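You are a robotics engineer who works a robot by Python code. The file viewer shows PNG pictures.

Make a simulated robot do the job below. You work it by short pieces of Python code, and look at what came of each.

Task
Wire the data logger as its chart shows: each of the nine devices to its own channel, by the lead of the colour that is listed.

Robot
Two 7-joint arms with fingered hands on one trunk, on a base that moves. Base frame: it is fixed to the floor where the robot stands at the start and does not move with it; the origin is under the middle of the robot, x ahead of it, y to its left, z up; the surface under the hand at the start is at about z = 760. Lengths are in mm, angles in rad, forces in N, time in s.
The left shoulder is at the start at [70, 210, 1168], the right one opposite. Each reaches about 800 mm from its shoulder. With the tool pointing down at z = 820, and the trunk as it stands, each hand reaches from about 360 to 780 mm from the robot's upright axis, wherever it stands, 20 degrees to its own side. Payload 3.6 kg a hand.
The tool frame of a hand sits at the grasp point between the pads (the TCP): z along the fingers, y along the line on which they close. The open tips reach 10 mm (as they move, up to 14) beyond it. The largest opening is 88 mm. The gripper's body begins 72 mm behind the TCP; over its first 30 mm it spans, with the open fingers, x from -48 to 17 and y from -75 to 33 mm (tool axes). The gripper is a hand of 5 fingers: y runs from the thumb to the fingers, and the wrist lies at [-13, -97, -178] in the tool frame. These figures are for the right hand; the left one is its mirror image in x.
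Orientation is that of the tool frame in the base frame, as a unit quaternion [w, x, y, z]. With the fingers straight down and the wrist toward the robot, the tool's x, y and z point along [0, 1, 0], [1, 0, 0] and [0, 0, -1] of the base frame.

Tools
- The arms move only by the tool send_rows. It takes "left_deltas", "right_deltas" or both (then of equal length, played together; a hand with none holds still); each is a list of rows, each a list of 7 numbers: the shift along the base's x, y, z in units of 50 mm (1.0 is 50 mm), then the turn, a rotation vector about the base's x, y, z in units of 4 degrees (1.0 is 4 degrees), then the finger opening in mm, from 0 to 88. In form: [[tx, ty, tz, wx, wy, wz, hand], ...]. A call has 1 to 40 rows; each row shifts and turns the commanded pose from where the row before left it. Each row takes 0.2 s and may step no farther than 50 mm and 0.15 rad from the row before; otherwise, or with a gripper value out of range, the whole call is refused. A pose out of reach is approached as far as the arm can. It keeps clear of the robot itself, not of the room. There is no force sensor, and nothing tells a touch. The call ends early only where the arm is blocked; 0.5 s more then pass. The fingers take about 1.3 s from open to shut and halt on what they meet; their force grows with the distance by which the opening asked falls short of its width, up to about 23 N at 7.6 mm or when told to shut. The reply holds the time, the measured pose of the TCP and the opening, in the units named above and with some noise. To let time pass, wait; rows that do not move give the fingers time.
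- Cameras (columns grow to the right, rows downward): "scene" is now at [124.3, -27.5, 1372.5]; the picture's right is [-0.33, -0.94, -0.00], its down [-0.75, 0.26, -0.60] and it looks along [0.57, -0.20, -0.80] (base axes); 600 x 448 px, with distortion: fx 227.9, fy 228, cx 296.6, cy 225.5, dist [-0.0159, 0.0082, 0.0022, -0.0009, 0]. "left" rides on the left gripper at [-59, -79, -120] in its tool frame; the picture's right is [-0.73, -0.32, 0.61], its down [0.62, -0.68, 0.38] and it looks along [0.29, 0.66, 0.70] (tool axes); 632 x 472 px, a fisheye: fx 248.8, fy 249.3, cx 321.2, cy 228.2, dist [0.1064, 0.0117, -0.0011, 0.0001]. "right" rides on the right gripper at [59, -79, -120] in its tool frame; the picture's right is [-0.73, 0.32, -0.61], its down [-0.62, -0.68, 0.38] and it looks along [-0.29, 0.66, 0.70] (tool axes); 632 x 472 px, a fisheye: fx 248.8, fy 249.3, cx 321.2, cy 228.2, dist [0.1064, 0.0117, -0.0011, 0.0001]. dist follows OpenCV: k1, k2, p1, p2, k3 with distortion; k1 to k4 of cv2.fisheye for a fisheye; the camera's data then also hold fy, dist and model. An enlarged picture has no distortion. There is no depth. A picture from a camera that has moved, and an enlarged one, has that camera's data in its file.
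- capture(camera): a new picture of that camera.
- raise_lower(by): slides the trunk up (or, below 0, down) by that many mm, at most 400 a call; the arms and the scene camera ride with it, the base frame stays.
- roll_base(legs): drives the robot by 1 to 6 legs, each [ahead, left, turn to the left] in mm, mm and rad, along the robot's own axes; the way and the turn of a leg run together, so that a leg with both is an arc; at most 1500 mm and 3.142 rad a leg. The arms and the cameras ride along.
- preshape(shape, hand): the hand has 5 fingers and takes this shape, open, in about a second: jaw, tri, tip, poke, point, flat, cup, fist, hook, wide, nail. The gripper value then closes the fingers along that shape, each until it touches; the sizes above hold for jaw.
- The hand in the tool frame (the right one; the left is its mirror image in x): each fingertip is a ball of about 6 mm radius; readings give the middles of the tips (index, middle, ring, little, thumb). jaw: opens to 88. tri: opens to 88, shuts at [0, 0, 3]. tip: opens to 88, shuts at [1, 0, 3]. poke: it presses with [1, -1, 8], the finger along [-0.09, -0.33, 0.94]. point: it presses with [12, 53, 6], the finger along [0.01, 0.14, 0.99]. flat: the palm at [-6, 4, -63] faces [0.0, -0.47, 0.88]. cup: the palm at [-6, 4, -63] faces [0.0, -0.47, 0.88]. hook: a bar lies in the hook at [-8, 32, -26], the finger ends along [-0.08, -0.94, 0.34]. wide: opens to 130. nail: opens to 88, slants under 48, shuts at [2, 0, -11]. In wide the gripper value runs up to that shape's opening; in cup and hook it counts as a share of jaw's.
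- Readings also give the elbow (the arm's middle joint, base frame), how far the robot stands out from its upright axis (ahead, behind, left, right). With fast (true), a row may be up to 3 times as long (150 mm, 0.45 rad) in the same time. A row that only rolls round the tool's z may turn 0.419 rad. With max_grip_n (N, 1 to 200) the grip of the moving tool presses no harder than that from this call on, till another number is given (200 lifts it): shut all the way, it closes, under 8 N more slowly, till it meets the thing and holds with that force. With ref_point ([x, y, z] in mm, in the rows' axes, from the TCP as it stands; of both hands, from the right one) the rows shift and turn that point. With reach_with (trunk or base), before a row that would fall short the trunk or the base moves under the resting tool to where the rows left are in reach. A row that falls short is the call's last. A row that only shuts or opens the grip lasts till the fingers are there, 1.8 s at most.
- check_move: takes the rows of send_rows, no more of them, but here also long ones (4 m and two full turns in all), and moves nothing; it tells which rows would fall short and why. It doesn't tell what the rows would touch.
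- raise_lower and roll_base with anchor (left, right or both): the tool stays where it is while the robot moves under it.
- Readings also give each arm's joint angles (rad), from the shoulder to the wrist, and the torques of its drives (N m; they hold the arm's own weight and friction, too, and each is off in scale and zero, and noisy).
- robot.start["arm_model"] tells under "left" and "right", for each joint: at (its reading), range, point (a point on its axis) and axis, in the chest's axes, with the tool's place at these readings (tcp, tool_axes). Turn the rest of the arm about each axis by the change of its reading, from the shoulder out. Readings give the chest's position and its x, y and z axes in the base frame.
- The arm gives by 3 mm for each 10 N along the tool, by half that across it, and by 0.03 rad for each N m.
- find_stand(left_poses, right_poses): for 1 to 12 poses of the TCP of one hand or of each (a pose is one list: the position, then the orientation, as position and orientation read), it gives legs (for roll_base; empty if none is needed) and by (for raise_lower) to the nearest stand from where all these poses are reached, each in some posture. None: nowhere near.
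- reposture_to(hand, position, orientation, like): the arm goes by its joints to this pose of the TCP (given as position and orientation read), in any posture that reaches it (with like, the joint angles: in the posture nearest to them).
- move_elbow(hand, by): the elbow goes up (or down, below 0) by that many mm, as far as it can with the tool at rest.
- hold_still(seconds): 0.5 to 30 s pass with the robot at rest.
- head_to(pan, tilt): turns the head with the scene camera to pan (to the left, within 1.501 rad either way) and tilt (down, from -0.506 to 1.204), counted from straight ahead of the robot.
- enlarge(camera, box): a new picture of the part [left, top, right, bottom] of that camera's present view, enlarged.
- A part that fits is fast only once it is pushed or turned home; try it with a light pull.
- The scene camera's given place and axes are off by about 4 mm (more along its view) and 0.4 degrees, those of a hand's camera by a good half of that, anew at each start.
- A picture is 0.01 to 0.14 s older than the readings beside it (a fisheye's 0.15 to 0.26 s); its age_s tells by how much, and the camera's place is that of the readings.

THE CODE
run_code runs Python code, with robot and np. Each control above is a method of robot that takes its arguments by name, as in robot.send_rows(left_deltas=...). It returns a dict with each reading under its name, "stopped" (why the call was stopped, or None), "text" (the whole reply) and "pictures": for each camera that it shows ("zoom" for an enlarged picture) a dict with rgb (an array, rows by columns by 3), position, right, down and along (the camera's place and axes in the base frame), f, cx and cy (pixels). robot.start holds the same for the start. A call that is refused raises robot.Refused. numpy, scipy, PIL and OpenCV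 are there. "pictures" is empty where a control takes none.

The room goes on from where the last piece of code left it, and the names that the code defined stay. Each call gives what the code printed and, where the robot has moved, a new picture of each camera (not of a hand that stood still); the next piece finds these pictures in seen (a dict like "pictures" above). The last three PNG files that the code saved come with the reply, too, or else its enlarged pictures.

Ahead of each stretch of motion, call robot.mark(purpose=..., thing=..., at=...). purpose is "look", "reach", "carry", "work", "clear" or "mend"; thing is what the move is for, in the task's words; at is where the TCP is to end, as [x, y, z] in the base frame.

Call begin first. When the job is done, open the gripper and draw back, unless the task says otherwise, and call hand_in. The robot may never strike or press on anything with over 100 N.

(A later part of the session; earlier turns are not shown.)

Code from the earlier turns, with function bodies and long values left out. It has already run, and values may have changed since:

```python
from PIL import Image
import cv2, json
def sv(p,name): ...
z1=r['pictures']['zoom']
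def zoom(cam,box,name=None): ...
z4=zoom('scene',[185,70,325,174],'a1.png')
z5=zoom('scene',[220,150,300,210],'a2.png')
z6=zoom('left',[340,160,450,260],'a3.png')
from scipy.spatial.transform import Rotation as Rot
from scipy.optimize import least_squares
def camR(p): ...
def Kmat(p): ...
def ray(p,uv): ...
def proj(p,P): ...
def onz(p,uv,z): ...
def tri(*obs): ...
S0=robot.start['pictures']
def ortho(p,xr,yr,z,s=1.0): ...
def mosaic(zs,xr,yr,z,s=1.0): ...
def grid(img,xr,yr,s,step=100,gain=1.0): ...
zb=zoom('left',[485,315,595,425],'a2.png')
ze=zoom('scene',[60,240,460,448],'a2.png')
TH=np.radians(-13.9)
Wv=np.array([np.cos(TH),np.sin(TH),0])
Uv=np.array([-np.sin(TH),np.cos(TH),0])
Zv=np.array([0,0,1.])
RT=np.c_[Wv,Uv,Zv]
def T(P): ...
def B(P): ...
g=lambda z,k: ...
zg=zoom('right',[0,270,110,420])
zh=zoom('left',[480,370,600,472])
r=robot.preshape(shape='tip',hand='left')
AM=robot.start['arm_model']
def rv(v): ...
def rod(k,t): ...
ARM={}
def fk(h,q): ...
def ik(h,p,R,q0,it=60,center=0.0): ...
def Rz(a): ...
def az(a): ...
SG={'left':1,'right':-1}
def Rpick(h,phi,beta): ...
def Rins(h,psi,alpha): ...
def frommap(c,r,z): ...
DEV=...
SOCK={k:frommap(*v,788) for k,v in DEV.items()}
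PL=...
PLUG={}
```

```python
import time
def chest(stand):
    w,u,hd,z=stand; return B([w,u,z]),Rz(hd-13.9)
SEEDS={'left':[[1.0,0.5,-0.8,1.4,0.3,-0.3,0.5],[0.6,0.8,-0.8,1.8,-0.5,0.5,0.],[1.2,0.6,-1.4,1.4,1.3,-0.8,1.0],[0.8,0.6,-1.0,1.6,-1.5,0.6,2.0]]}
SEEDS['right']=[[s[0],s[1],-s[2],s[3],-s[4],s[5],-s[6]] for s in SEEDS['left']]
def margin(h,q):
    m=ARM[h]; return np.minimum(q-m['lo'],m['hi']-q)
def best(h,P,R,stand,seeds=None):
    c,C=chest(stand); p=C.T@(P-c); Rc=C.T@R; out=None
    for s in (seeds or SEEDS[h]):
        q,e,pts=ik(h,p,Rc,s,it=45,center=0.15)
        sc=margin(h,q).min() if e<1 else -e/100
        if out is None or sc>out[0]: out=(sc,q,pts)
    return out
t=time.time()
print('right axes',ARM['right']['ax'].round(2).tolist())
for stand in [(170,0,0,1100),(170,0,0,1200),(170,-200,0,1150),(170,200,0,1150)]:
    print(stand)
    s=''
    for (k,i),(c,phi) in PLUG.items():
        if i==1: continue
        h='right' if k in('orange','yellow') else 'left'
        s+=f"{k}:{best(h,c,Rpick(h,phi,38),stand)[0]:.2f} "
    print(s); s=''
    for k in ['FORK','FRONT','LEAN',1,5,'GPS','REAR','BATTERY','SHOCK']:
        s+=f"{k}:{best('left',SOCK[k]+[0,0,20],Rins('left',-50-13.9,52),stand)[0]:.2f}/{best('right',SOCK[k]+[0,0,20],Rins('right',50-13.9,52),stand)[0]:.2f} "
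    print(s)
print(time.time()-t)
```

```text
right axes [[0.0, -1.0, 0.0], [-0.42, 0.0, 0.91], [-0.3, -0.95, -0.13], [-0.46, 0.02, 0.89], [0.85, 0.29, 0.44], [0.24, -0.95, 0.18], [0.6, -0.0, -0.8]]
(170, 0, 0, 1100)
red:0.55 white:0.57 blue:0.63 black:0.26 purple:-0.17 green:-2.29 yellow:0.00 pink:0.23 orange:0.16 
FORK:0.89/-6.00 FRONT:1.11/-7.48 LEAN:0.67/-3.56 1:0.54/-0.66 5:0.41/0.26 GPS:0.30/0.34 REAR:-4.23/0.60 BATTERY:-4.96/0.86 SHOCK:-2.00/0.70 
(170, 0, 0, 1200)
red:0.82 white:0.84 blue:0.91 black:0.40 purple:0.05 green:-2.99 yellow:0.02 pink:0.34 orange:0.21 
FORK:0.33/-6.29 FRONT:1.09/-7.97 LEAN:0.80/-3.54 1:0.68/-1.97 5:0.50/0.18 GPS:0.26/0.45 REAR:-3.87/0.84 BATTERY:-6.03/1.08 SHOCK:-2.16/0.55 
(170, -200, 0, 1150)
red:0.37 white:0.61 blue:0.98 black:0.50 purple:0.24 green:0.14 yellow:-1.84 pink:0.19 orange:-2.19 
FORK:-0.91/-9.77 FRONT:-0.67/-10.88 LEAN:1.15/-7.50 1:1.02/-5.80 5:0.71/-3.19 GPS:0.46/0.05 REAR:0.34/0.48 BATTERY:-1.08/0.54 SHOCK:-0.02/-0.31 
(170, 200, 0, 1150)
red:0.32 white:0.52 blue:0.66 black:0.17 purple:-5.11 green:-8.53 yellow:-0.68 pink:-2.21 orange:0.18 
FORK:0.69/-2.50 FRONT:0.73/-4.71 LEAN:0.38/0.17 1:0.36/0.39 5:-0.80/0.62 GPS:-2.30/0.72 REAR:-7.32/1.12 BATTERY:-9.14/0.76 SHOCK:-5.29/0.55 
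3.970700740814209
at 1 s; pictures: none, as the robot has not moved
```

```python
def rodv(k,t):
    t=np.asarray(t)[...,None,None]; K=np.array([[0,-k[2],k[1]],[k[2],0,-k[0]],[-k[1],k[0],0]]); return np.eye(3)+np.sin(t)*K+(1-np.cos(t))*(K@K)
def ang(k,a,b):
    a=a-(a@k)[...,None]*k; b=b-(b@k)[...,None]*k
    return np.arctan2(np.cross(a,b)@k,(a*b).sum(-1))
def dec3(M,k1,k2,k3):
    v=M@k3; c=k1@k2; al=((k2@k3)*c-v@k1)/(c*c-1); be=(c*(v@k1)-k2@k3)/(c*c-1); n=np.cross(k1,k2)
    g=np.sqrt(np.maximum((1-al**2-be**2-2*al*be*c)/(n@n),0)); out=[]
    for s in (1,-1):
        zz=al[:,None]*k1+be[:,None]*k2+s*g[:,None]*n
        t2=ang(k2,np.broadcast_to(k3,zz.shape),zz); t1=ang(k1,zz,v)
        M3=np.swapaxes(rodv(k1,t1)@rodv(k2,t2),1,2)@M; e=np.cross(k3,k2); t3=ang(k3,np.broadcast_to(e,zz.shape),M3@e)
        out.append(np.c_[t1,t2,t3])
    return out
def wrap(q,m):
    mid=(m['lo']+m['hi'])/2; return (q-mid+np.pi)%(2*np.pi)-np.pi+mid
def boxd(P,lo,hi): return np.linalg.norm(np.maximum(np.maximum(np.array(lo)-P,P-np.array(hi)),0),axis=-1)
def aik(h,p,R,n=72):
    m=ARM[h];S=m['pt'][1];W0=m['pt'][5];E0=m['pt'][3];ax=m['ax']
    W=p+R@m['R'].T@(W0-m['tcp']); d=np.linalg.norm(W-S)
    q4=np.linspace(m['lo'][3],m['hi'][3],120); Ws=E0+rodv(ax[3],q4-m['at'][3])@(W0-E0); ds=np.linalg.norm(Ws-S,axis=1); i0=ds.argmax()
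    if d>ds[i0] or d<ds[-1]: return None
    t4=np.interp(-d,-ds[i0:],q4[i0:]); R4=rod(ax[3],t4-m['at'][3]); W4=E0+R4@(W0-E0)
    a=(W4-S)/np.linalg.norm(W4-S); b=(W-S)/d; c=np.cross(a,b); R0=rod(c/np.linalg.norm(c),np.arccos(np.clip(a@b,-1,1)))
    Ms=rodv(b,np.linspace(-np.pi,np.pi,n,endpoint=False))@R0
    E=S+Ms@(E0-S); Mw=np.swapaxes(Ms@R4,1,2)@(R@m['R'].T); Q=[]
    for qs in dec3(Ms,*ax[:3]):
        for qw in dec3(Mw,*ax[4:]):
            Q.append(np.c_[qs+m['at'][:3],np.full(n,t4),qw+m['at'][4:]])
    Q=wrap(np.concatenate(Q),m); E=np.tile(E,(4,1))
    pts=np.stack([S+(E-S)*0.6,E,E+(W-E)*0.33,E+(W-E)*0.66,np.broadcast_to(W,E.shape)],1)
    cl=boxd(pts,[-130,-150,-260],[135,150,60]).min(1)-50
    return Q,E,W,cl
def best(h,P,R,stand,full=False):
    c,C=chest(stand); r=aik(h,C.T@(P-c),C.T@R)
    if r is None: return (-9,None,None)
    Q,E,W,cl=r; mg=np.minimum(Q-ARM[h]['lo'],ARM[h]['hi']-Q); mg[:,3]=np.minimum(Q[:,3]-0.3,ARM[h]['hi'][3]-Q[:,3])
    sc=np.minimum(mg.min(1),np.minimum(cl/60,(E[:,2]+c[2]-880)/100)); i=sc.argmax()
    return sc[i],Q[i],T(C@E[i]+c)
for hh in ('left','right'):
    r=aik(hh,ARM[hh]['tcp'],ARM[hh]['R']); i=np.abs(r[0]-ARM[hh]['at']).sum(1).argmin(); print(np.round(r[0][i],2).tolist(),fk(hh,r[0][i])[0])
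def study(stand):
    print(stand); s=''
    for (k,i),(c,phi) in PLUG.items():
        if i==0: continue
        for h in ('left','right'):
            sc=best(h,c,Rpick(h,phi,38),stand)[0]
            if sc>-0.1: s+=f"{k}{h[0].upper()}:{sc:.2f} "
    print('  ',s); s=''
    for k in ['FORK','FRONT','LEAN',1,5,'GPS','OIL','REAR','BATTERY','SHOCK']:
        s+=f"{k}:{best('left',SOCK[k]+[0,0,20],Rins('left',-50-13.9,52),stand)[0]:.1f}/{best('right',SOCK[k]+[0,0,20],Rins('right',50-13.9,52),stand)[0]:.1f} "
    print('  ',s)
for u in (200,0,-200,-350):
    for z in (1130,1250): study((170,u,0,z))
```

```text
[1.91, 0.09, -1.66, 1.4, 1.28, -1.41, 1.35] [561.9 -73.8 -71.3]
[-1.14, 1.24, 1.63, 2.2, 1.54, -1.4, 0.3] [ 353.6 -438.1  -77.2]
(170, 200, 0, 1130)
   redL:0.17 whiteL:0.32 blueL:0.58 blackL:0.11 blackR:-0.06 purpleR:0.01 greenR:0.43 pinkR:0.05 orangeL:0.08 
   FORK:0.6/-9.0 FRONT:0.7/-9.0 LEAN:0.4/0.3 1:0.4/0.5 5:-9.0/0.6 GPS:-9.0/0.7 OIL:-9.0/1.0 REAR:-9.0/1.0 BATTERY:-9.0/0.6 SHOCK:-9.0/0.4 
(170, 200, 0, 1250)
   redL:0.58 whiteL:0.71 blueL:0.68 blackL:-0.06 blackR:-0.02 purpleR:0.08 greenR:0.40 pinkR:0.10 orangeL:0.04 orangeR:0.41 
   FORK:-9.0/-9.0 FRONT:0.9/-9.0 LEAN:0.6/0.2 1:-9.0/0.5 5:-9.0/0.8 GPS:-9.0/1.0 OIL:-9.0/0.9 REAR:-9.0/0.5 BATTERY:-9.0/-9.0 SHOCK:-9.0/-9.0 
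(170, 0, 0, 1130)
   redL:0.56 whiteL:0.50 blueL:0.53 blackL:0.11 purpleR:-0.03 greenR:0.04 yellowL:-0.10 yellowR:0.16 pinkR:0.11 orangeL:0.09 
   FORK:0.5/-9.0 FRONT:1.0/-9.0 LEAN:0.7/-9.0 1:0.6/-9.0 5:0.5/0.5 GPS:0.3/0.4 OIL:-0.1/0.5 REAR:-9.0/0.7 BATTERY:-9.0/1.0 SHOCK:-9.0/0.6 
(170, 0, 0, 1250)
   redL:0.94 whiteL:0.89 blueL:0.92 blackL:0.54 purpleR:-0.03 greenR:0.12 yellowR:0.26 pinkL:0.25 pinkR:0.13 orangeL:0.09 orangeR:0.10 
   FORK:-9.0/-9.0 FRONT:0.6/-9.0 LEAN:0.9/-9.0 1:0.8/-9.0 5:0.4/0.3 GPS:0.2/0.6 OIL:-9.0/0.8 REAR:-9.0/1.0 BATTERY:-9.0/0.9 SHOCK:-9.0/-9.0 
(170, -200, 0, 1130)
   redL:0.38 whiteL:0.71 blueL:0.77 blackL:0.31 purpleL:0.05 greenL:0.08 greenR:-0.04 yellowL:0.63 yellowR:0.48 pinkR:0.13 orangeL:-0.01 
   FORK:-9.0/-9.0 FRONT:-9.0/-9.0 LEAN:1.0/-9.0 1:1.0/-9.0 5:0.7/-9.0 GPS:0.5/0.2 OIL:0.4/0.4 REAR:0.3/0.4 BATTERY:-0.1/0.5 SHOCK:0.2/-9.0 
(170, -200, 0, 1250)
   whiteL:0.59 blueL:1.01 blackL:0.70 purpleL:0.19 greenL:0.12 greenR:-0.02 yellowL:0.53 yellowR:0.52 pinkL:0.49 pinkR:0.09 orangeL:0.07 
   FORK:-9.0/-9.0 FRONT:-9.0/-9.0 LEAN:0.6/-9.0 1:0.7/-9.0 5:0.8/-9.0 GPS:0.7/-9.0 OIL:0.5/0.4 REAR:0.2/0.6 BATTERY:-9.0/0.8 SHOCK:-9.0/-9.0 
(170, -350, 0, 1130)
   blueL:0.75 blackL:0.44 purpleL:0.00 greenL:0.08 yellowL:0.60 yellowR:0.62 pinkL:0.03 orangeL:0.32 
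   FORK:-9.0/-9.0 FRONT:-9.0/-9.0 LEAN:0.3/-9.0 1:0.7/-9.0 5:1.0/-9.0 GPS:0.7/-9.0 OIL:0.5/-0.1 REAR:0.4/0.3 BATTERY:0.4/0.4 SHOCK:0.6/-9.0 
(170, -350, 0, 1250)
   blueL:0.40 blackL:0.83 purpleL:0.55 greenL:0.43 yellowL:0.66 yellowR:0.63 pinkL:0.47 orangeL:0.34 
   FORK:-9.0/-9.0 FRONT:-9.0/-9.0 LEAN:-9.0/-9.0 1:-9.0/-9.0 5:0.7/-9.0 GPS:1.0/-9.0 OIL:0.8/-9.0 REAR:0.6/0.1 BATTERY:0.4/0.5 SHOCK:-9.0/-9.0
at 1 s; pictures: none, as the robot has not moved
```

```python
S1=robot.capture(camera='scene')['pictures']['scene']
zk=zoom('scene',[340,0,600,230]); Image.fromarray(g(zk,1.6)).save('a1.png')
zl=zoom('right',[330,60,632,420]); Image.fromarray(g(zl,1.6)).save('a2.png')
for uv in [(507,213),(600,210),(420,205)]: print(T(onz(S1,uv,0)),T(onz(S1,uv,150)))
# table height from plug pin tips / plate rivets
print(tri((z5,(490,231)),(z6,(519,230))),tri((z5,(536,236)),(z6,(589,207))),tri((z5,(313,410)),(z6,(396,613))))
```

```text
[ 1124.9 -1770.5     0. ] [ 1015.9 -1576.7   150. ]
[ 1088.3 -2526.5     0. ] [  983.3 -2250.    150. ]
[ 1269.8 -1112.3     0. ] [1144.9 -990.4  150. ]
(array([ 792.1, -212.7,  751.2]), [1.4, 1.4]) (array([ 783.3, -236. ,  748.1]), [1.4, 1.4]) (array([689.6, -89.4, 760.2]), [1.9, 1.9])
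at 1 s; pictures: a1.png, a2.png
```

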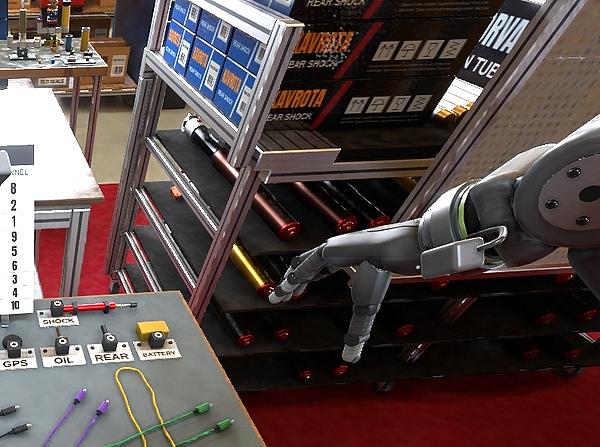

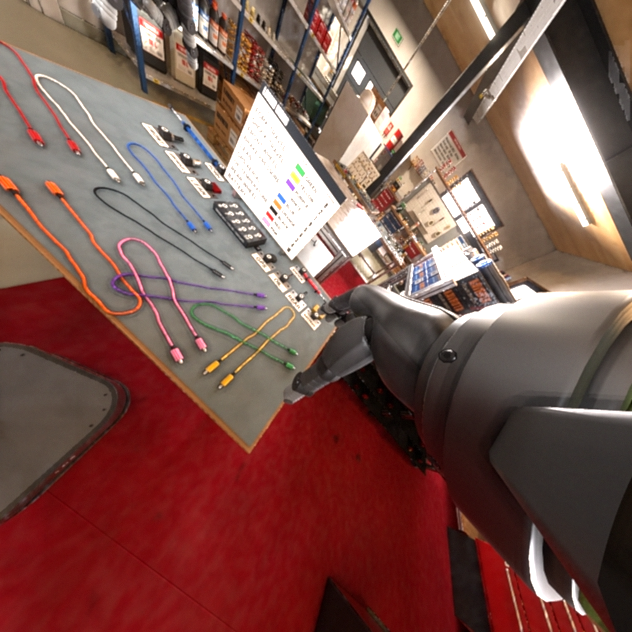

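```python
from scipy import ndimage as ndi
def qR(q): return Rot.from_quat([q[1],q[2],q[3],q[0]]).as_matrix()
def Rq(R):
    q=Rot.from_matrix(R).as_quat(); return [float(q[3]),float(q[0]),float(q[1]),float(q[2])]
CAL={c:np.zeros(6) for c in ('left','right','scene')}   # camera-frame shift (mm), turn (mrad)
def fix(p,cam,cal=None,Rm=None):
    c=CAL[cam] if cal is None else cal; Rm=p['Rm']; D=Rm@rv(c[3:]/1000)@Rm.T; q=dict(p)
    q['position']=p['pos0']+Rm@c[:3]; R=D@p['R0']; q['right'],q['down'],q['along']=R.T; return q
LAST={}
def cap(cam):
    r=robot.capture(camera=cam); p=dict(r['pictures'][cam]); p['R0']=camR(p); p['Rm']=p['R0']; p['pos0']=np.array(p['position'],float); p['cam']=cam; p['rd']=r; LAST[cam]=p
    return fix(p,cam)
def zm(cam,box):
    p=dict(zoom(cam,box)); p['R0']=camR(p); p['Rm']=LAST[cam]['Rm']; p['pos0']=np.array(p['position'],float); p['cam']=cam; return fix(p,cam)
def zat(cam,P,half=50):
    p=fix(LAST[cam],cam); u,v=proj(p,P); h,w=p['rgb'].shape[:2]; hv=half*0.75 if cam=='scene' else half
    if not(5<u<w-5 and 5<v<h-5) or (P-p['position'])@p['along']<0: return None
    u=np.clip(u,half,w-half); v=np.clip(v,hv,h-hv); return zm(cam,[u-half,v-hv,u+half,v+hv])
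def rect(p,P,half,s,e1=None,e2=None):
    e1=-Uv if e1 is None else e1; e2=-Wv if e2 is None else e2
    a=(np.arange(int(2*half*s)+1)/s-half); A,Bb=np.meshgrid(a,a); X=P+A[...,None]*e1+Bb[...,None]*e2
    uv=proj(p,X.reshape(-1,3)).astype(np.float32)
    return cv2.remap(p['rgb'],uv[:,0].reshape(A.shape),uv[:,1].reshape(A.shape),cv2.INTER_CUBIC)
RR=7.5
def findring(p,P,search=13,dbg=None):
    s=6;half=search+11; im=rect(p,P,half,s); G=im.min(2).astype(np.float32)
    yy,xx=np.mgrid[-60:61,-60:61]/s; rr=np.hypot(xx,yy); tp=((rr>RR*0.6)&(rr<RR)).astype(np.float32)
    M=cv2.matchTemplate(G,tp,cv2.TM_CCOEFF_NORMED); j,i=np.unravel_index(M.argmax(),M.shape); c=np.array([i+60,j+60],float); sc=M.max(); r0=RR
    th=np.linspace(0,2*np.pi,72,endpoint=False); Gs=ndi.gaussian_filter(G,1.2)
    for it in range(2):
        rs=np.arange(r0-1.8,r0+1.8,0.05); X=c[0]+s*rs[None]*np.cos(th)[:,None]; Y=c[1]+s*rs[None]*np.sin(th)[:,None]
        pr=ndi.map_coordinates(Gs,[Y,X],order=3); dg=-np.gradient(pr,axis=1); k=dg.argmax(1); wgt=dg.max(1)
        ww=np.clip(dg-0.5*wgt[:,None],0,None)*(np.abs(np.arange(len(rs))[None]-k[:,None])<14); re=(ww*rs).sum(1)/np.maximum(ww.sum(1),1e-6)
        pts=np.c_[c[0]/s+re*np.cos(th),c[1]/s+re*np.sin(th)][wgt>0.3*np.percentile(wgt,75)]
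        if len(pts)<12: return None
        f=least_squares(lambda x:np.hypot(*(pts-x[:2]).T)-x[2],[c[0]/s,c[1]/s,r0],loss='cauchy',f_scale=0.15); c=f.x[:2]*s; r0=f.x[2]
    Q=P-(c[0]/s-half)*Uv-(c[1]/s-half)*Wv; inl=(np.abs(f.fun)<0.35).sum()/72
    if dbg is not None:
        d=im.copy(); cv2.circle(d,(int(c[0]*16),int(c[1]*16)),int(r0*s*16),(255,0,0),1,cv2.LINE_AA,4); dbg.append(cv2.resize(d,(144,144),interpolation=cv2.INTER_AREA))
    return dict(Q=Q,r=r0,sc=sc,inl=inl,uv=proj(p,Q),rang=r0/np.linalg.norm(Q-p['position']))
OBS=[]; VIEW=[0]; STAND=[0]
def tile(L,name,n=10):
    if not L: return
    L=L+[L[0]*0]*((-len(L))%n); Image.fromarray(np.vstack([np.hstack(L[i:i+n]) for i in range(0,len(L),n)])).save(name)
def observe(cam,keys=None,dbg=None,search=13,new=True):
    if new: cap(cam)
    VIEW[0]+=1; out={}; zs=[]
    for k in (keys or list(SOCK)):
        z=None
        for q in zs:
            uv=proj(q,SOCK[k]+np.array([[20,20,0],[-20,20,0],[20,-20,0],[-20,-20,0]])); h,w=q['rgb'].shape[:2]
            if uv.min()>0 and uv[:,0].max()<w and uv[:,1].max()<h: z=q;break
        if z is None:
            z=zat(cam,SOCK[k])
            if z is None: continue
            zs.append(z)
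        o=findring(z,SOCK[k],search,dbg)
        if o and o['sc']>0.6 and o['inl']>0.7:
            dcam=z['Rm'].T@z['R0']@np.r_[(o['uv']-[z['cx'],z['cy']])/z['f'],1]
            OBS.append(dict(k=k,cam=cam,view=VIEW[0],stand=STAND[0],pos=z['pos0'],Rm=z['Rm'],d=dcam/np.linalg.norm(dcam),rang=o['rang'])); out[k]=o
    return out
dbg=[]
for cam in ('scene','left','right'):
    o=observe(cam,dbg=dbg); print(cam,{k:(round(v['r'],2),round(v['sc'],2)) for k,v in o.items()})
tile(dbg,'a1.png')
```

```text
scene {'FORK': (np.float64(7.58), np.float32(0.91)), 'FRONT': (np.float64(7.58), np.float32(0.91)), 'BRAKE': (np.float64(7.57), np.float32(0.91)), 'LEAN': (np.float64(7.56), np.float32(0.91)), 'GPS': (np.float64(7.56), np.float32(0.92)), 'OIL': (np.float64(7.59), np.float32(0.91)), 'REAR': (np.float64(7.57), np.float32(0.91)), 'BATTERY': (np.float64(7.55), np.float32(0.92)), 'SHOCK': (np.float64(7.57), np.float32(0.91)), 1: (np.float64(7.65), np.float32(0.91)), 2: (np.float64(7.64), np.float32(0.91)), 3: (np.float64(7.62), np.float32(0.92)), 4: (np.float64(7.65), np.float32(0.91)), 5: (np.float64(7.64), np.float32(0.91)), 6: (np.float64(7.62), np.float32(0.92)), 7: (np.float64(7.66), np.float32(0.92)), 8: (np.float64(7.62), np.float32(0.92)), 9: (np.float64(7.63), np.float32(0.91)), 10: (np.float64(7.61), np.float32(0.92))}
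left {'LEAN': (np.float64(7.74), np.float32(0.91)), 'GPS': (np.float64(7.73), np.float32(0.91)), 'OIL': (np.float64(7.74), np.float32(0.91)), 'REAR': (np.float64(7.77), np.float32(0.9)), 'BATTERY': (np.float64(7.87), np.float32(0.89)), 'SHOCK': (np.float64(7.79), np.float32(0.9)), 1: (np.float64(7.83), np.float32(0.9)), 2: (np.float64(7.83), np.float32(0.9)), 3: (np.float64(7.83), np.float32(0.9)), 4: (np.float64(7.85), np.float32(0.89)), 5: (np.float64(7.84), np.float32(0.9)), 6: (np.float64(7.83), np.float32(0.9)), 7: (np.float64(7.83), np.float32(0.9)), 8: (np.float64(7.82), np.float32(0.9)), 9: (np.float64(7.84), np.float32(0.89)), 10: (np.float64(7.82), np.float32(0.9))}
right {'FORK': (np.float64(7.87), np.float32(0.87)), 'BRAKE': (np.float64(7.83), np.float32(0.89)), 'LEAN': (np.float64(7.79), np.float32(0.89)), 'GPS': (np.float64(7.73), np.float32(0.91)), 'OIL': (np.float64(7.75), np.float32(0.9)), 'REAR': (np.float64(7.7), np.float32(0.91)), 'BATTERY': (np.float64(7.73), np.float32(0.91)), 'SHOCK': (np.float64(7.79), np.float32(0.9)), 1: (np.float64(7.86), np.float32(0.89)), 2: (np.float64(7.91), np.float32(0.88)), 3: (np.float64(7.91), np.float32(0.88)), 4: (np.float64(7.8), np.float32(0.91)), 5: (np.float64(7.83), np.float32(0.89)), 6: (np.float64(7.91), np.float32(0.87)), 7: (np.float64(7.87), np.float32(0.89)), 8: (np.float64(7.86), np.float32(0.89)), 9: (np.float64(7.77), np.float32(0.91)), 10: (np.float64(7.79), np.float32(0.91))}
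at 1 s; pictures: a1.png
```

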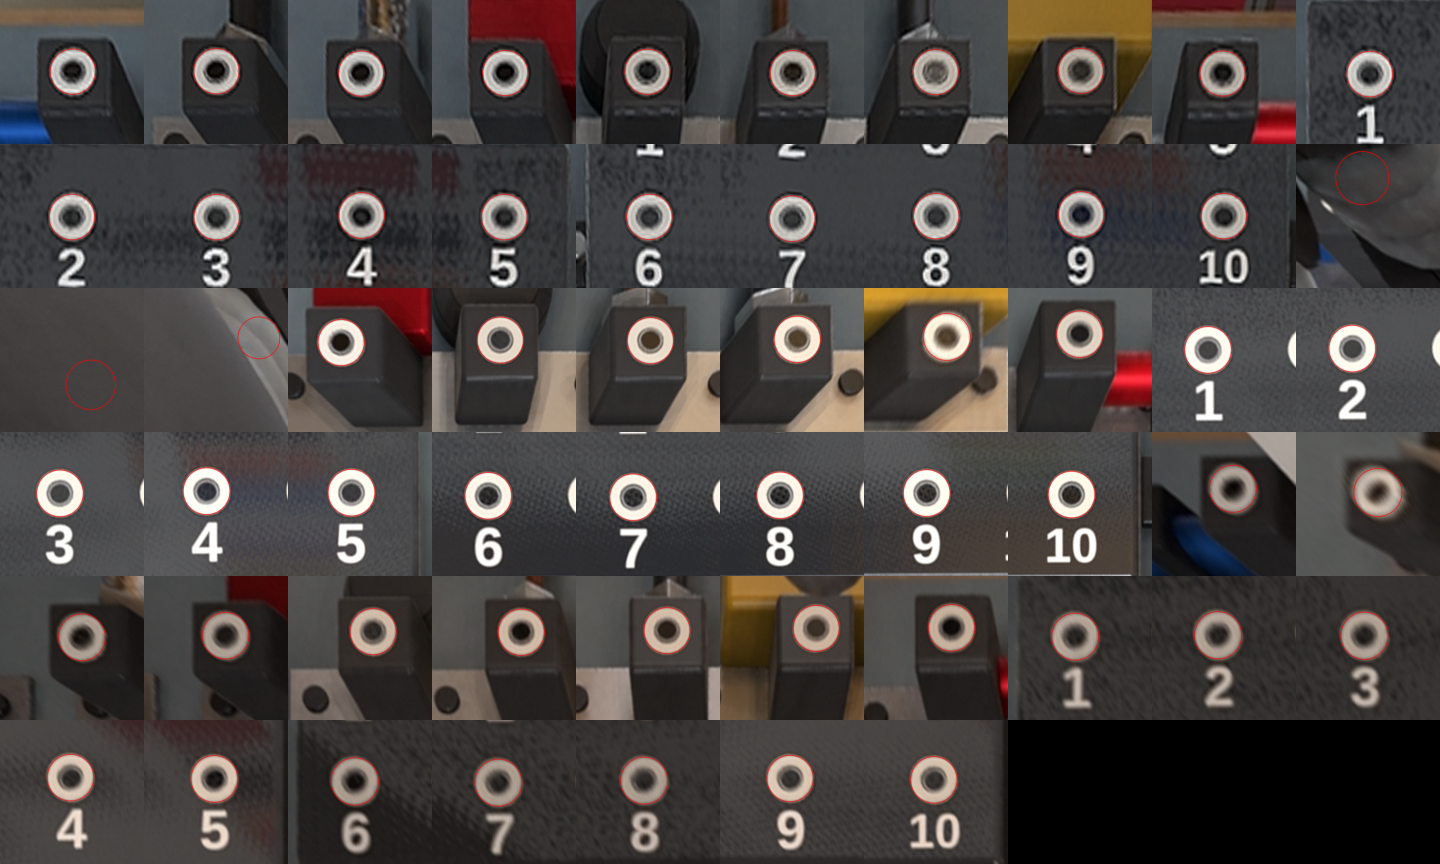

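```python
KEYS=list(SOCK); CAMS=['left','right','scene']; STOFF={}
from scipy.sparse import lil_matrix
def bundle(verbose=True,sstand=(3,3,3.0)):
    global SOCK
    views=sorted({o['view'] for o in OBS}); stands=sorted({o['stand'] for o in OBS}); cur=stands[-1]
    vi=np.array([views.index(o['view']) for o in OBS]); ki=np.array([KEYS.index(o['k']) for o in OBS]); ci=np.array([CAMS.index(o['cam']) for o in OBS]); si=np.array([stands.index(o['stand']) for o in OBS])
    pos=np.array([o['pos'] for o in OBS]);Rm=np.array([o['Rm'] for o in OBS]);d=np.array([o['d'] for o in OBS])
    nk=len(KEYS);nv=len(views);ns=len(stands); isdev=np.array([isinstance(k,str) for k in KEYS])
    X0=np.array([SOCK[k] for k in KEYS]); c0=np.array([800,-100,0.])
    sig=np.array([[2,2,2.5,3.5,3.5,3.5]]*2+[[3,3,5,6,6,6]]); ss=np.tile(np.array(sstand,float),(ns,1)); ss[-1]=0.01
    def un(x):
        i=0;X=x[:nk*3].reshape(nk,3);i=nk*3;C=x[i:i+18].reshape(3,6);i+=18;V=x[i:i+nv*6].reshape(nv,6);i+=nv*6;return X,C,V,x[i:].reshape(ns,3)
    def res(x):
        X,C,V,Sx=un(x); P=X[ki].copy(); dP=P-c0; P[:,0]+=Sx[si,0]-Sx[si,2]/1000*dP[:,1]; P[:,1]+=Sx[si,1]+Sx[si,2]/1000*dP[:,0]
        o=pos+np.einsum('nij,nj->ni',Rm,C[ci,:3])+V[vi,:3]; dd=d+np.cross(C[ci,3:]/1000,d); dd=np.einsum('nij,nj->ni',Rm,dd); dd=dd+np.cross(V[vi,3:]/1000,dd)
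        v=P-o; L=np.linalg.norm(v,axis=1)[:,None]; e=np.cross(dd,v)/(0.08+L*0.00035)
        return np.r_[e.ravel(),(C/sig).ravel(),(V/np.array([.3,.3,.3,1,1,1])).ravel(),(Sx/ss).ravel(),(X[isdev,2]-X[isdev,2].mean())/0.2,(X[~isdev,2]-X[~isdev,2].mean())/0.1,((X-X0)/30).ravel()]
    x0=np.r_[X0.ravel(),np.array([CAL[c] for c in CAMS]).ravel(),np.zeros(nv*6+ns*3)]
    f=least_squares(res,x0,loss='soft_l1',f_scale=2.0,max_nfev=30); X,C,V,Sx=un(f.x)
    for i,k in enumerate(KEYS): SOCK[k]=X[i].copy()
    for i,c in enumerate(CAMS): CAL[c]=C[i].copy()
    if verbose:
        cov=np.linalg.inv(f.jac.T@f.jac); sd=np.sqrt(np.diag(cov)); Xs,Cs,_,_=un(sd)
        print('rms',np.sqrt((f.fun[:len(OBS)*3]**2).mean()).round(2),'n',len(OBS),'z dev',X[isdev,2].mean().round(2),'z log',X[~isdev,2].mean().round(2),'sd',Xs[11])
        for i,c in enumerate(CAMS): print(c,C[i],'+-',Cs[i])
        print('stands',Sx.round(1).tolist(),'view rms',np.sqrt((V**2).mean(0)).round(2).tolist())
bundle()
def state():
    r=robot.capture(camera='scene'); return r
def go_base(w,u,hd=0):
    x,y,h=state()['robot x, y, heading']; P=B([w,u,0]); d=Rz(-np.degrees(h))@(P-[x,y,0]); t=np.radians(hd-13.9)-h
    dd=rod(Zv,-t/2)@d*( (t/2)/np.sin(t/2) if abs(t)>1e-4 else 1)
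    return d,dd,t
print(go_base(170,60))
for st in [(170,60,0,1171),(170,20,0,1171),(170,-20,0,1171)]:
    print(st,[ (k,i,round(best('left',PLUG[k,i][0],Rpick('left',PLUG[k,i][1],38),st)[0],2)) for k in ('blue','white','red','black') for i in (0,1)])
    print([(k,ps,round(best('left',SOCK[k]+[0,0,20],Rins('left',ps-13.9,52),st)[0],2)) for k,ps in [('LEAN',-50),('BRAKE',-50),(5,-50),(5,-100),(4,-100),(3,-100),(9,-50),('OIL',-40),('GPS',-50)]])
```

```text
rms 0.09 n 53 z dev 787.64 z log 794.08 sd [3.5 2.1 3.2]
left [ 1.6 -0.3  1.1  0.5  2.4  0.1] +- [1.7 1.5 1.8 2.7 2.4 2.5]
right [-0.6 -0.7 -0.6  2.2 -1.9  0.6] +- [1.6 1.7 1.8 2.4 2.4 2.1]
scene [ 0.1 -0.6 -6.6  1.8  0.3 -1. ] +- [2.2 2.2 3.  2.9 2.8 2.2]
stands [[0.0, -0.0, 0.0]] view rms [0.0, 0.02, 0.02, 0.14, 0.06, 0.1]
Traceback (most recent call last):
  File "code14", line 35, in <module>
    print(go_base(170,60))
          ~~~~~~~^^^^^^^^
  File "code14", line 32, in go_base
    x,y,h=state()['robot x, y, heading']; P=B([w,u,0]); d=Rz(-np.degrees(h))@(P-[x,y,0]); t=np.radians(hd-13.9)-h
          ~~~~~~~^^^^^^^^^^^^^^^^^^^^^^^
KeyError: 'robot x, y, heading'
at 1 s; pictures: none, as the robot has not moved
```

```python
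rr_=robot.capture(camera='left'); print(rr_.keys()); print(rr_['text'])
RD=r if 'left_position' in r else robot.start
def go_base(w,u,hd=0):
    x,y,h=RD['robot x, y, heading']; P=B([w,u,0]); d=Rz(-np.degrees(h))@(P-[x,y,0]); t=np.radians(hd-13.9)-h
    dd=rod(Zv,-t/2)@d*( (t/2)/np.sin(t/2) if abs(t)>1e-4 else 1)
    return d,dd,t
print(go_base(170,60))
for st in [(170,60,0,1171),(170,20,0,1171),(170,-20,0,1171)]:
    print(st,[ (k,i,float(round(best('left',PLUG[k,i][0],Rpick('left',PLUG[k,i][1],38),st)[0],2))) for k in ('blue','white','red','black') for i in (0,1)])
    print([(k,ps,float(round(best('left',SOCK[k]+[0,0,20],Rins('left',ps-13.9,52),st)[0],2))) for k,ps in [('LEAN',-50),('BRAKE',-50),(5,-50),(5,-100),(4,-100),(3,-100),(9,-50),('OIL',-40),('GPS',-50)]])
```

```text
dict_keys(['stopped', 'text', 'taken', 'pictures'])
taken
Traceback (most recent call last):
  File "code15", line 3, in <module>
    RD=r if 'left_position' in r else robot.start
            ^^^^^^^^^^^^^^^^^^^^
ValueError: The truth value of an array with more than one element is ambiguous. Use a.any() or a.all()
at 1 s; pictures: none, as the robot has not moved
```

```python
RD=robot.start
def go_base(w,u,hd=0):
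    x,y,h=RD['robot x, y, heading']; P=B([w,u,0]); d=Rz(-np.degrees(h))@(P-[x,y,0]); t=np.radians(hd-13.9)-h
    dd=rod(Zv,-t/2)@d*( (t/2)/np.sin(t/2) if abs(t)>1e-4 else 1)
    return d,dd,t
print(go_base(170,60))
for st in [(170,60,0,1171),(170,20,0,1171),(170,-20,0,1171)]:
    print(st,[ (k,i,float(round(best('left',PLUG[k,i][0],Rpick('left',PLUG[k,i][1],38),st)[0],2))) for k in ('blue','white','red','black') for i in (0,1)])
    print([(k,ps,float(round(best('left',SOCK[k]+[0,0,20],Rins('left',ps-13.9,52),st)[0],2))) for k,ps in [('LEAN',-50),('BRAKE',-50),(5,-50),(5,-100),(4,-100),(3,-100),(9,-50),('OIL',-40),('GPS',-50)]])
for k in [('blue',0)]:
    print(np.round(best('left',PLUG[k][0],Rpick('left',PLUG[k][1],38),(170,20,0,1171))[1],2).tolist())
print(np.round(best('left',SOCK['LEAN']+[0,0,20],Rins('left',-64,52),(170,20,0,1171))[1],2).tolist())
```

```text
(array([180. ,  21.5,   0. ]), array([176.5,  43.1,   0. ]), np.float64(-0.2416007660272118))
(170, 60, 0, 1171) [('blue', 0, 0.83), ('blue', 1, 0.66), ('white', 0, 0.65), ('white', 1, 0.52), ('red', 0, 0.58), ('red', 1, 0.52), ('black', 0, 0.29), ('black', 1, 0.19)]
[('LEAN', -50, 0.64), ('BRAKE', -50, 0.87), (5, -50, 0.37), (5, -100, 0.64), (4, -100, 0.73), (3, -100, 0.82), (9, -50, 0.4), ('OIL', -40, -9.0), ('GPS', -50, 0.03)]
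(170, 20, 0, 1171) [('blue', 0, 0.82), ('blue', 1, 0.65), ('white', 0, 0.71), ('white', 1, 0.58), ('red', 0, 0.68), ('red', 1, 0.61), ('black', 0, 0.31), ('black', 1, 0.22)]
[('LEAN', -50, 0.72), ('BRAKE', -50, 0.98), (5, -50, 0.48), (5, -100, 0.75), (4, -100, 0.82), (3, -100, 0.84), (9, -50, 0.41), ('OIL', -40, -9.0), ('GPS', -50, 0.23)]
(170, -20, 0, 1171) [('blue', 0, 0.82), ('blue', 1, 0.65), ('white', 0, 0.79), ('white', 1, 0.66), ('red', 0, 0.79), ('red', 1, 0.66), ('black', 0, 0.36), ('black', 1, 0.26)]
[('LEAN', -50, 0.81), ('BRAKE', -50, 1.09), (5, -50, 0.51), (5, -100, 0.82), (4, -100, 0.84), (3, -100, 0.85), (9, -50, 0.42), ('OIL', -40, -9.0), ('GPS', -50, 0.38)]
[0.55, 0.72, -1.06, 1.7, 0.58, -0.55, 1.24]
[0.81, 0.77, -1.24, 1.55, 0.0, -0.69, 0.17]
at 1 s; pictures: none, as the robot has not moved
```

```python
d,dd,t=go_base(165,-50)
robot.mark(purpose='reach',thing='blue lead',at=[700,-300,1101])
RD=robot.roll_base(legs=[[float(dd[0]),float(dd[1]),float(t)]]); print(RD['text'])
RD=robot.head_to(pan=0.15,tilt=0.9)
x,y,h=RD['robot x, y, heading']; print(T([x,y,0]),np.degrees(h)+13.9)
STAND[0]+=1
dbg=[]
for cam in ('scene','left','right'):
    o=observe(cam,dbg=dbg); print(cam,len(o),np.mean([v['Q']-SOCK[k] for k,v in o.items()],0))
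bundle()
```

```text
time: 2.9
left_position: [682.9, -297.4, 1100.8]
left_orientation: [-0.003, 0.788, 0.616, 0.0]
left_gripper_width: 88.2
left_shape: tip
left_fingertips: [[-0.6, 49.3, 2.7], [7.9, -1.8, -38.8], [21.3, -5.7, -46.4], [30.8, -6.8, -50.5], [-0.3, -49.8, 1.1]]
left_joint angles: [1.904, 0.089, -1.658, 1.398, 1.281, -1.408, 1.346]
left_joint torques: [15.34, 2.23, 5.32, -1.96, -0.39, -0.04, 0.03]
left_elbow: [554.5, 31.5, 1267.5]
right_position: [392.9, -601.7, 1094.8]
right_orientation: [-0.003, 0.787, 0.617, 0.0]
right_gripper_width: 87.7
right_shape: jaw
right_fingertips: [[4.6, 49.2, 1.7], [-8.4, 50.0, 2.8], [-22.5, 50.5, -0.5], [-35.7, 47.6, -15.8], [-0.2, -50.0, 0.9]]
right_joint angles: [-1.143, 1.241, 1.625, 2.196, 1.539, -1.405, 0.3]
right_joint torques: [2.13, 3.82, 5.16, -0.23, -0.03, 0.4, 0.0]
right_elbow: [29.7, -582.8, 1139.7]
trunk travel left (down, up): [-703.0, 237.0]
robot x, y, heading: [147.7, -80.0, -0.241]
stands out: [625.0, 267.0, 272.0, 571.0]
chest position: [154.6, -86.6, 1171.7]
chest axes: [[0.9705, -0.241, -0.0034], [0.241, 0.9705, 0.0025], [0.0027, -0.0033, 1.0]]
head pan, tilt: [-0.337, 0.923]
[162.6 -42.1   0. ] 0.09171713734716036
scene 19 [0.7 0.6 0. ]
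left 12 [-0.5 -0.8  0. ]
right 16 [-1.7 -0.9  0. ]
rms 0.14 n 100 z dev 787.04 z log 793.34 sd [2.5 1.8 2.5]
left [0.7 0.3 0.7 0.1 2.8 2.5] +- [1.4 1.4 1.7 2.1 2.1 1.9]
right [-0.4 -0.3  0.1  3.4 -4.1  1.4] +- [1.5 1.5 1.6 2.2 1.7 1.8]
scene [ 1.  -1.  -8.5 -0.2 -1.6 -0.3] +- [1.7 1.8 2.  2.2 2.3 1.9]
stands [[-0.1, 0.2, 0.5], [0.0, 0.0, -0.0]] view rms [0.07, 0.05, 0.07, 0.29, 0.35, 0.3]
at 4 s; pictures: scene, right, left, 080_zoom.png, 081_zoom.png, 082_zoom.png
```

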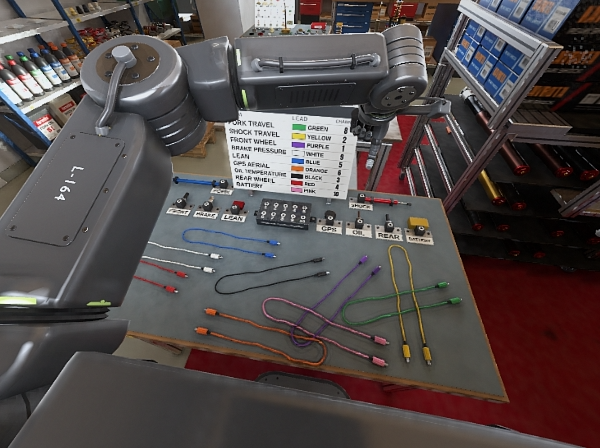

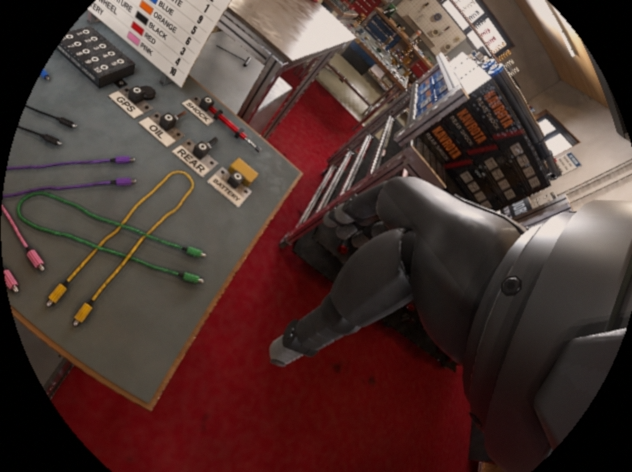

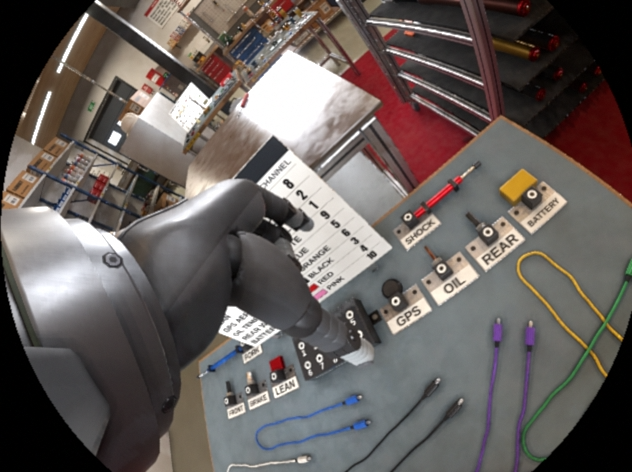

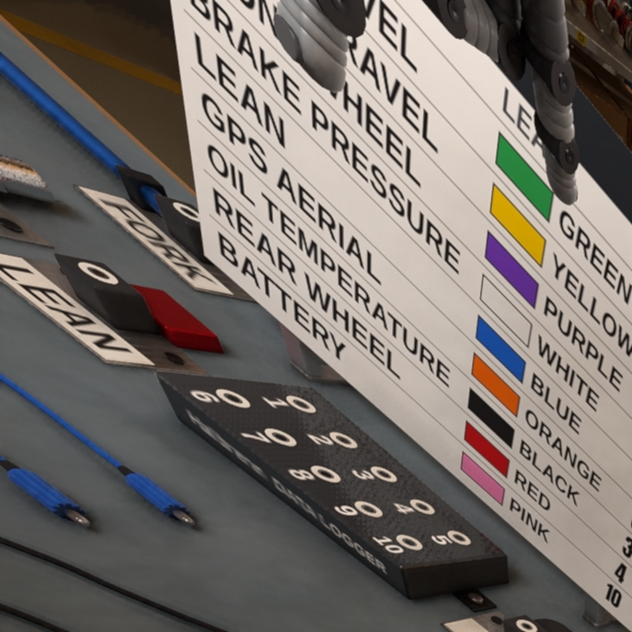

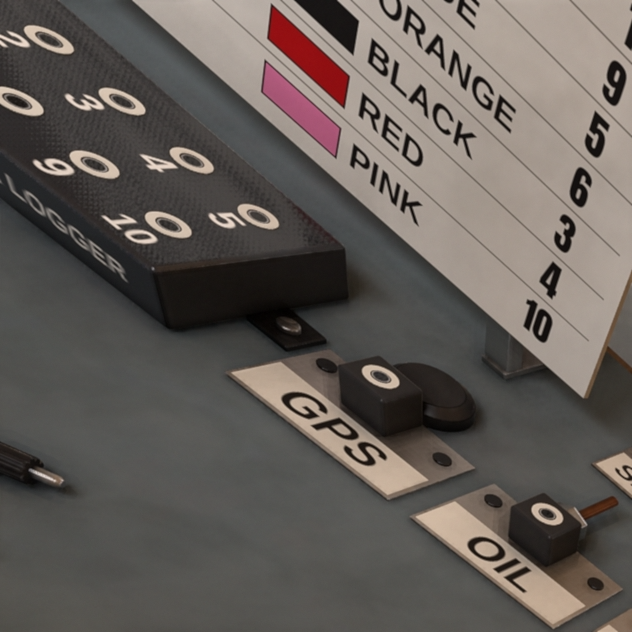

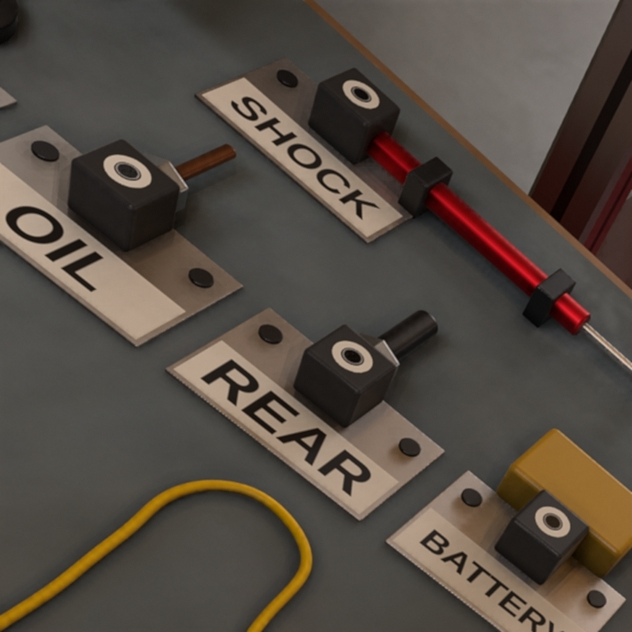

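```python
def show(L,name='a1.png',n=3):
    L=[x['rgb'] if isinstance(x,dict) else x for x in L]; H=max(x.shape[0] for x in L); W=max(x.shape[1] for x in L)
    tile([np.pad(x,((0,H-x.shape[0]),(0,W-x.shape[1]),(0,0))) for x in L],name,min(n,len(L)))
def blank():
    pass
c,phi=PLUG['blue',0]
zs=[zat(cam,c-25*Wv) for cam in ('scene','left','right')]
ims=[]
for z in zs:
    im=rect(z,c-25*Wv,50,6).copy()
    for k in range(0,601,60): cv2.line(im,(k,0),(k,6),(255,255,0),1); cv2.line(im,(0,k),(6,k),(255,255,0),1)
    ims.append(im)
show(ims); 
show([zat('scene',np.array(RD['left_position'])+[0,0,20]),zat('left',np.array(RD['left_position'])+[30,0,0],80)],'a2.png')
zch=zoom('scene',[222,100,372,212],'a3.png')
```

```text
at 4 s; pictures: a1.png, a2.png, a3.png
```

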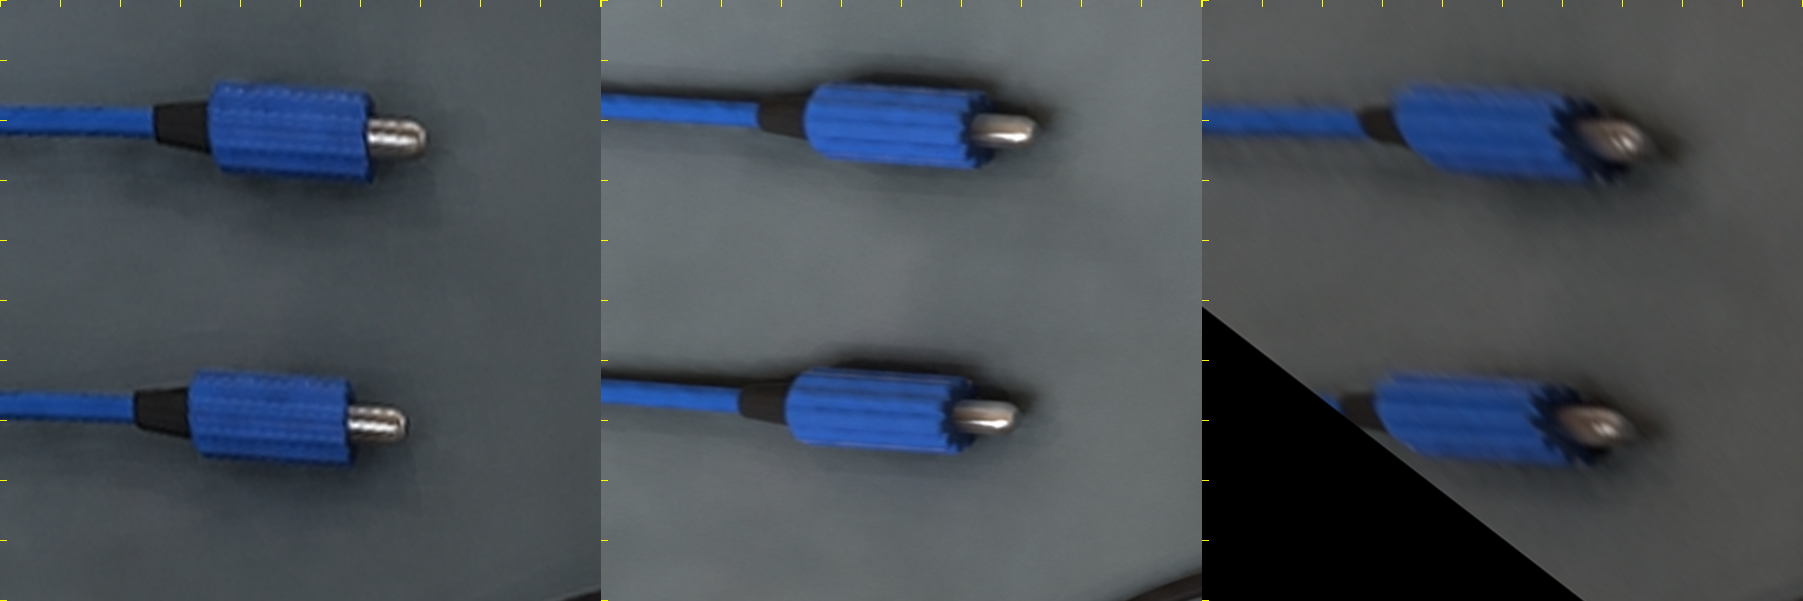

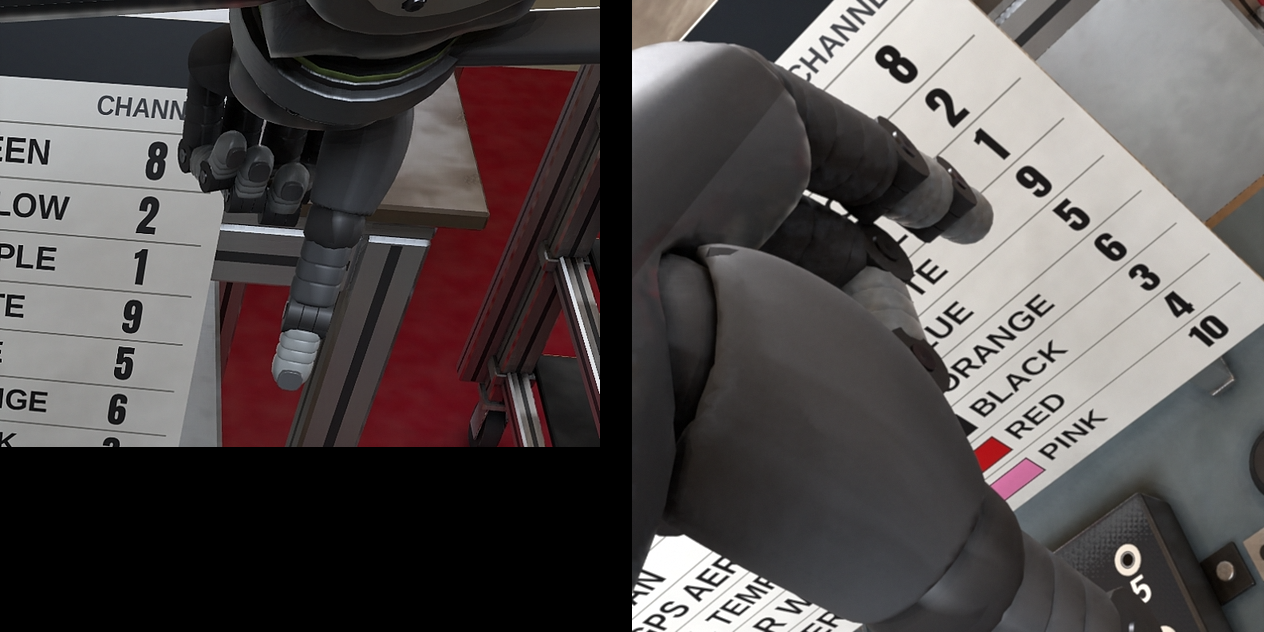

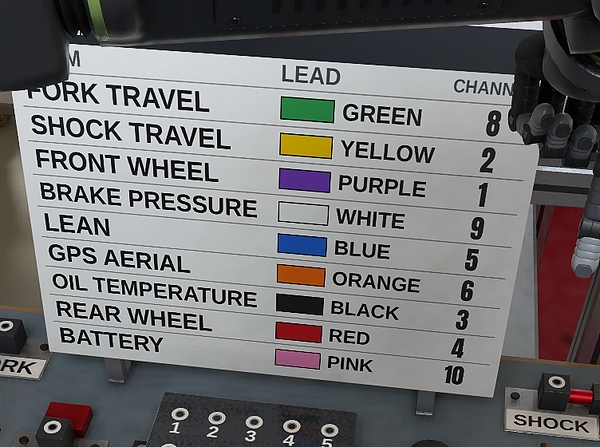

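```python
from scipy.interpolate import PchipInterpolator
from scipy.spatial.transform import Slerp
def meas(h): return np.array(RD[h+'_position'],float),qR(RD[h+'_orientation'])
CMD={h:list(meas(h))+[88.0] for h in ('left','right')}
def dense(h,wps,start=None):
    P0,R0,g0=start or CMD[h]; Ps=[P0];Rs=[R0];gs=[g0]
    for w in wps:
        Ps.append(Ps[-1] if w[0] is None else np.array(w[0],float)); Rs.append(Rs[-1] if w[1] is None else w[1]); gs.append(gs[-1] if len(w)<3 or w[2] is None else w[2])
    Ps=np.array(Ps); L=[max(np.linalg.norm(Ps[i+1]-Ps[i]),300*np.linalg.norm(Rot.from_matrix(Rs[i+1]@Rs[i].T).as_rotvec()),1e-3) for i in range(len(Ps)-1)]
    s=np.r_[0,np.cumsum(L)]; pf=PchipInterpolator(s,T(Ps)); sl=Slerp(s,Rot.from_matrix(np.array(Rs)))
    return s[-1],lambda t:(B(pf(np.clip(t,0,s[-1]))),sl(np.clip(t,0,s[-1])).as_matrix(),float(np.interp(t,s,gs)))
def mkrows(h,wps,step=32,n=None,start=None):
    L,f=dense(h,wps,start)
    N=n or max(1,int(np.ceil(L/step))+(2 if L>2*step else 0))
    while True:
        v=np.ones(N)
        if N>=4: v[0]=v[-1]=0.4; v[1]=v[-2]=0.8
        ts=np.r_[0,np.cumsum(v)]/v.sum()*L; pts=[f(t) for t in ts]; rows=[]
        for a,b in zip(pts[:-1],pts[1:]):
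            rows.append([float(x) for x in np.r_[(b[0]-a[0])/50,Rot.from_matrix(b[1]@a[1].T).as_rotvec()/np.radians(4),np.clip(b[2],0,88)]])
        A=np.array(rows)
        if np.linalg.norm(A[:,:3],axis=1).max()<0.98 and np.linalg.norm(A[:,3:6],axis=1).max()*np.radians(4)<0.147: return rows,pts[-1]
        N+=1
def brief():
    for h in ('left','right'):
        P,R=meas(h); print(h,'T',T(P),'err',P-CMD[h][0],'rot mrad',1000*Rot.from_matrix(R@CMD[h][1].T).as_rotvec(),'grip',RD[h+'_gripper_width'],'q',np.round(RD[h+'_joint angles'],2).tolist())
    print('t',RD['time'],'chest',T(RD['chest position']),'stopped',RD['stopped'])
def mv(left=None,right=None,step=32,check=False,quiet=False,pad=0,**kw):
    global RD
    W={h:w for h,w in (('left',left),('right',right)) if w is not None}
    out={h:mkrows(h,w,step) for h,w in W.items()}; N=max(len(o[0]) for o in out.values())
    out={h:mkrows(h,w,step,n=N) for h,w in W.items()}
    args={h+'_deltas':o[0]+[[0]*6+[o[0][-1][6]]]*pad for h,o in out.items()}
    if check: r=robot.check_move(**args); print(N,r['text']); return r
    RD=robot.send_rows(**args,**kw)
    for h,o in out.items(): CMD[h]=list(o[1])
    bad=RD['stopped'] or any(np.linalg.norm(meas(h)[0]-CMD[h][0])>6 for h in W)
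    if bad: print('!!!',RD['text'])
    if not quiet or bad: brief()
    if bad: raise RuntimeError('move fell short')
    return RD
BETA=38
c,phi=PLUG['blue',0]
Rp=Rpick('left',phi,BETA)
Ro=Rz(-13.9+35)@np.array([[0,1,0],[1,0,0],[0,0,-1.]])
print(best('right',B([620,-290,900]),Ro,(163,-42,0,1171)))
WL=[(c+[0,0,50],Rp,34)]; WR=[(B([620,-290,900]),Ro)]
mv(WL,WR,check=True)
```

```text
(np.float64(0.40517704524910725), array([ 1.8,  1.3, -2.2,  2.1,  1.2, -0.6,  0.4]), array([ 341.6, -537.4, 1178.7]))
14 every row is in reach
left fingertips at the last pose, as now bent (base frame): [[736.0, -79.0, 815.0], [693.0, -37.0, 843.0], [693.0, -22.0, 840.0], [694.0, -11.0, 838.0], [640.0, -57.0, 816.0]]
right fingertips at the last pose, as now bent (base frame): [[575.0, -406.0, 899.0], [581.0, -419.0, 898.0], [586.0, -432.0, 901.0], [589.0, -445.0, 917.0], [485.0, -446.0, 900.0]]
at 4 s; pictures: scene
```

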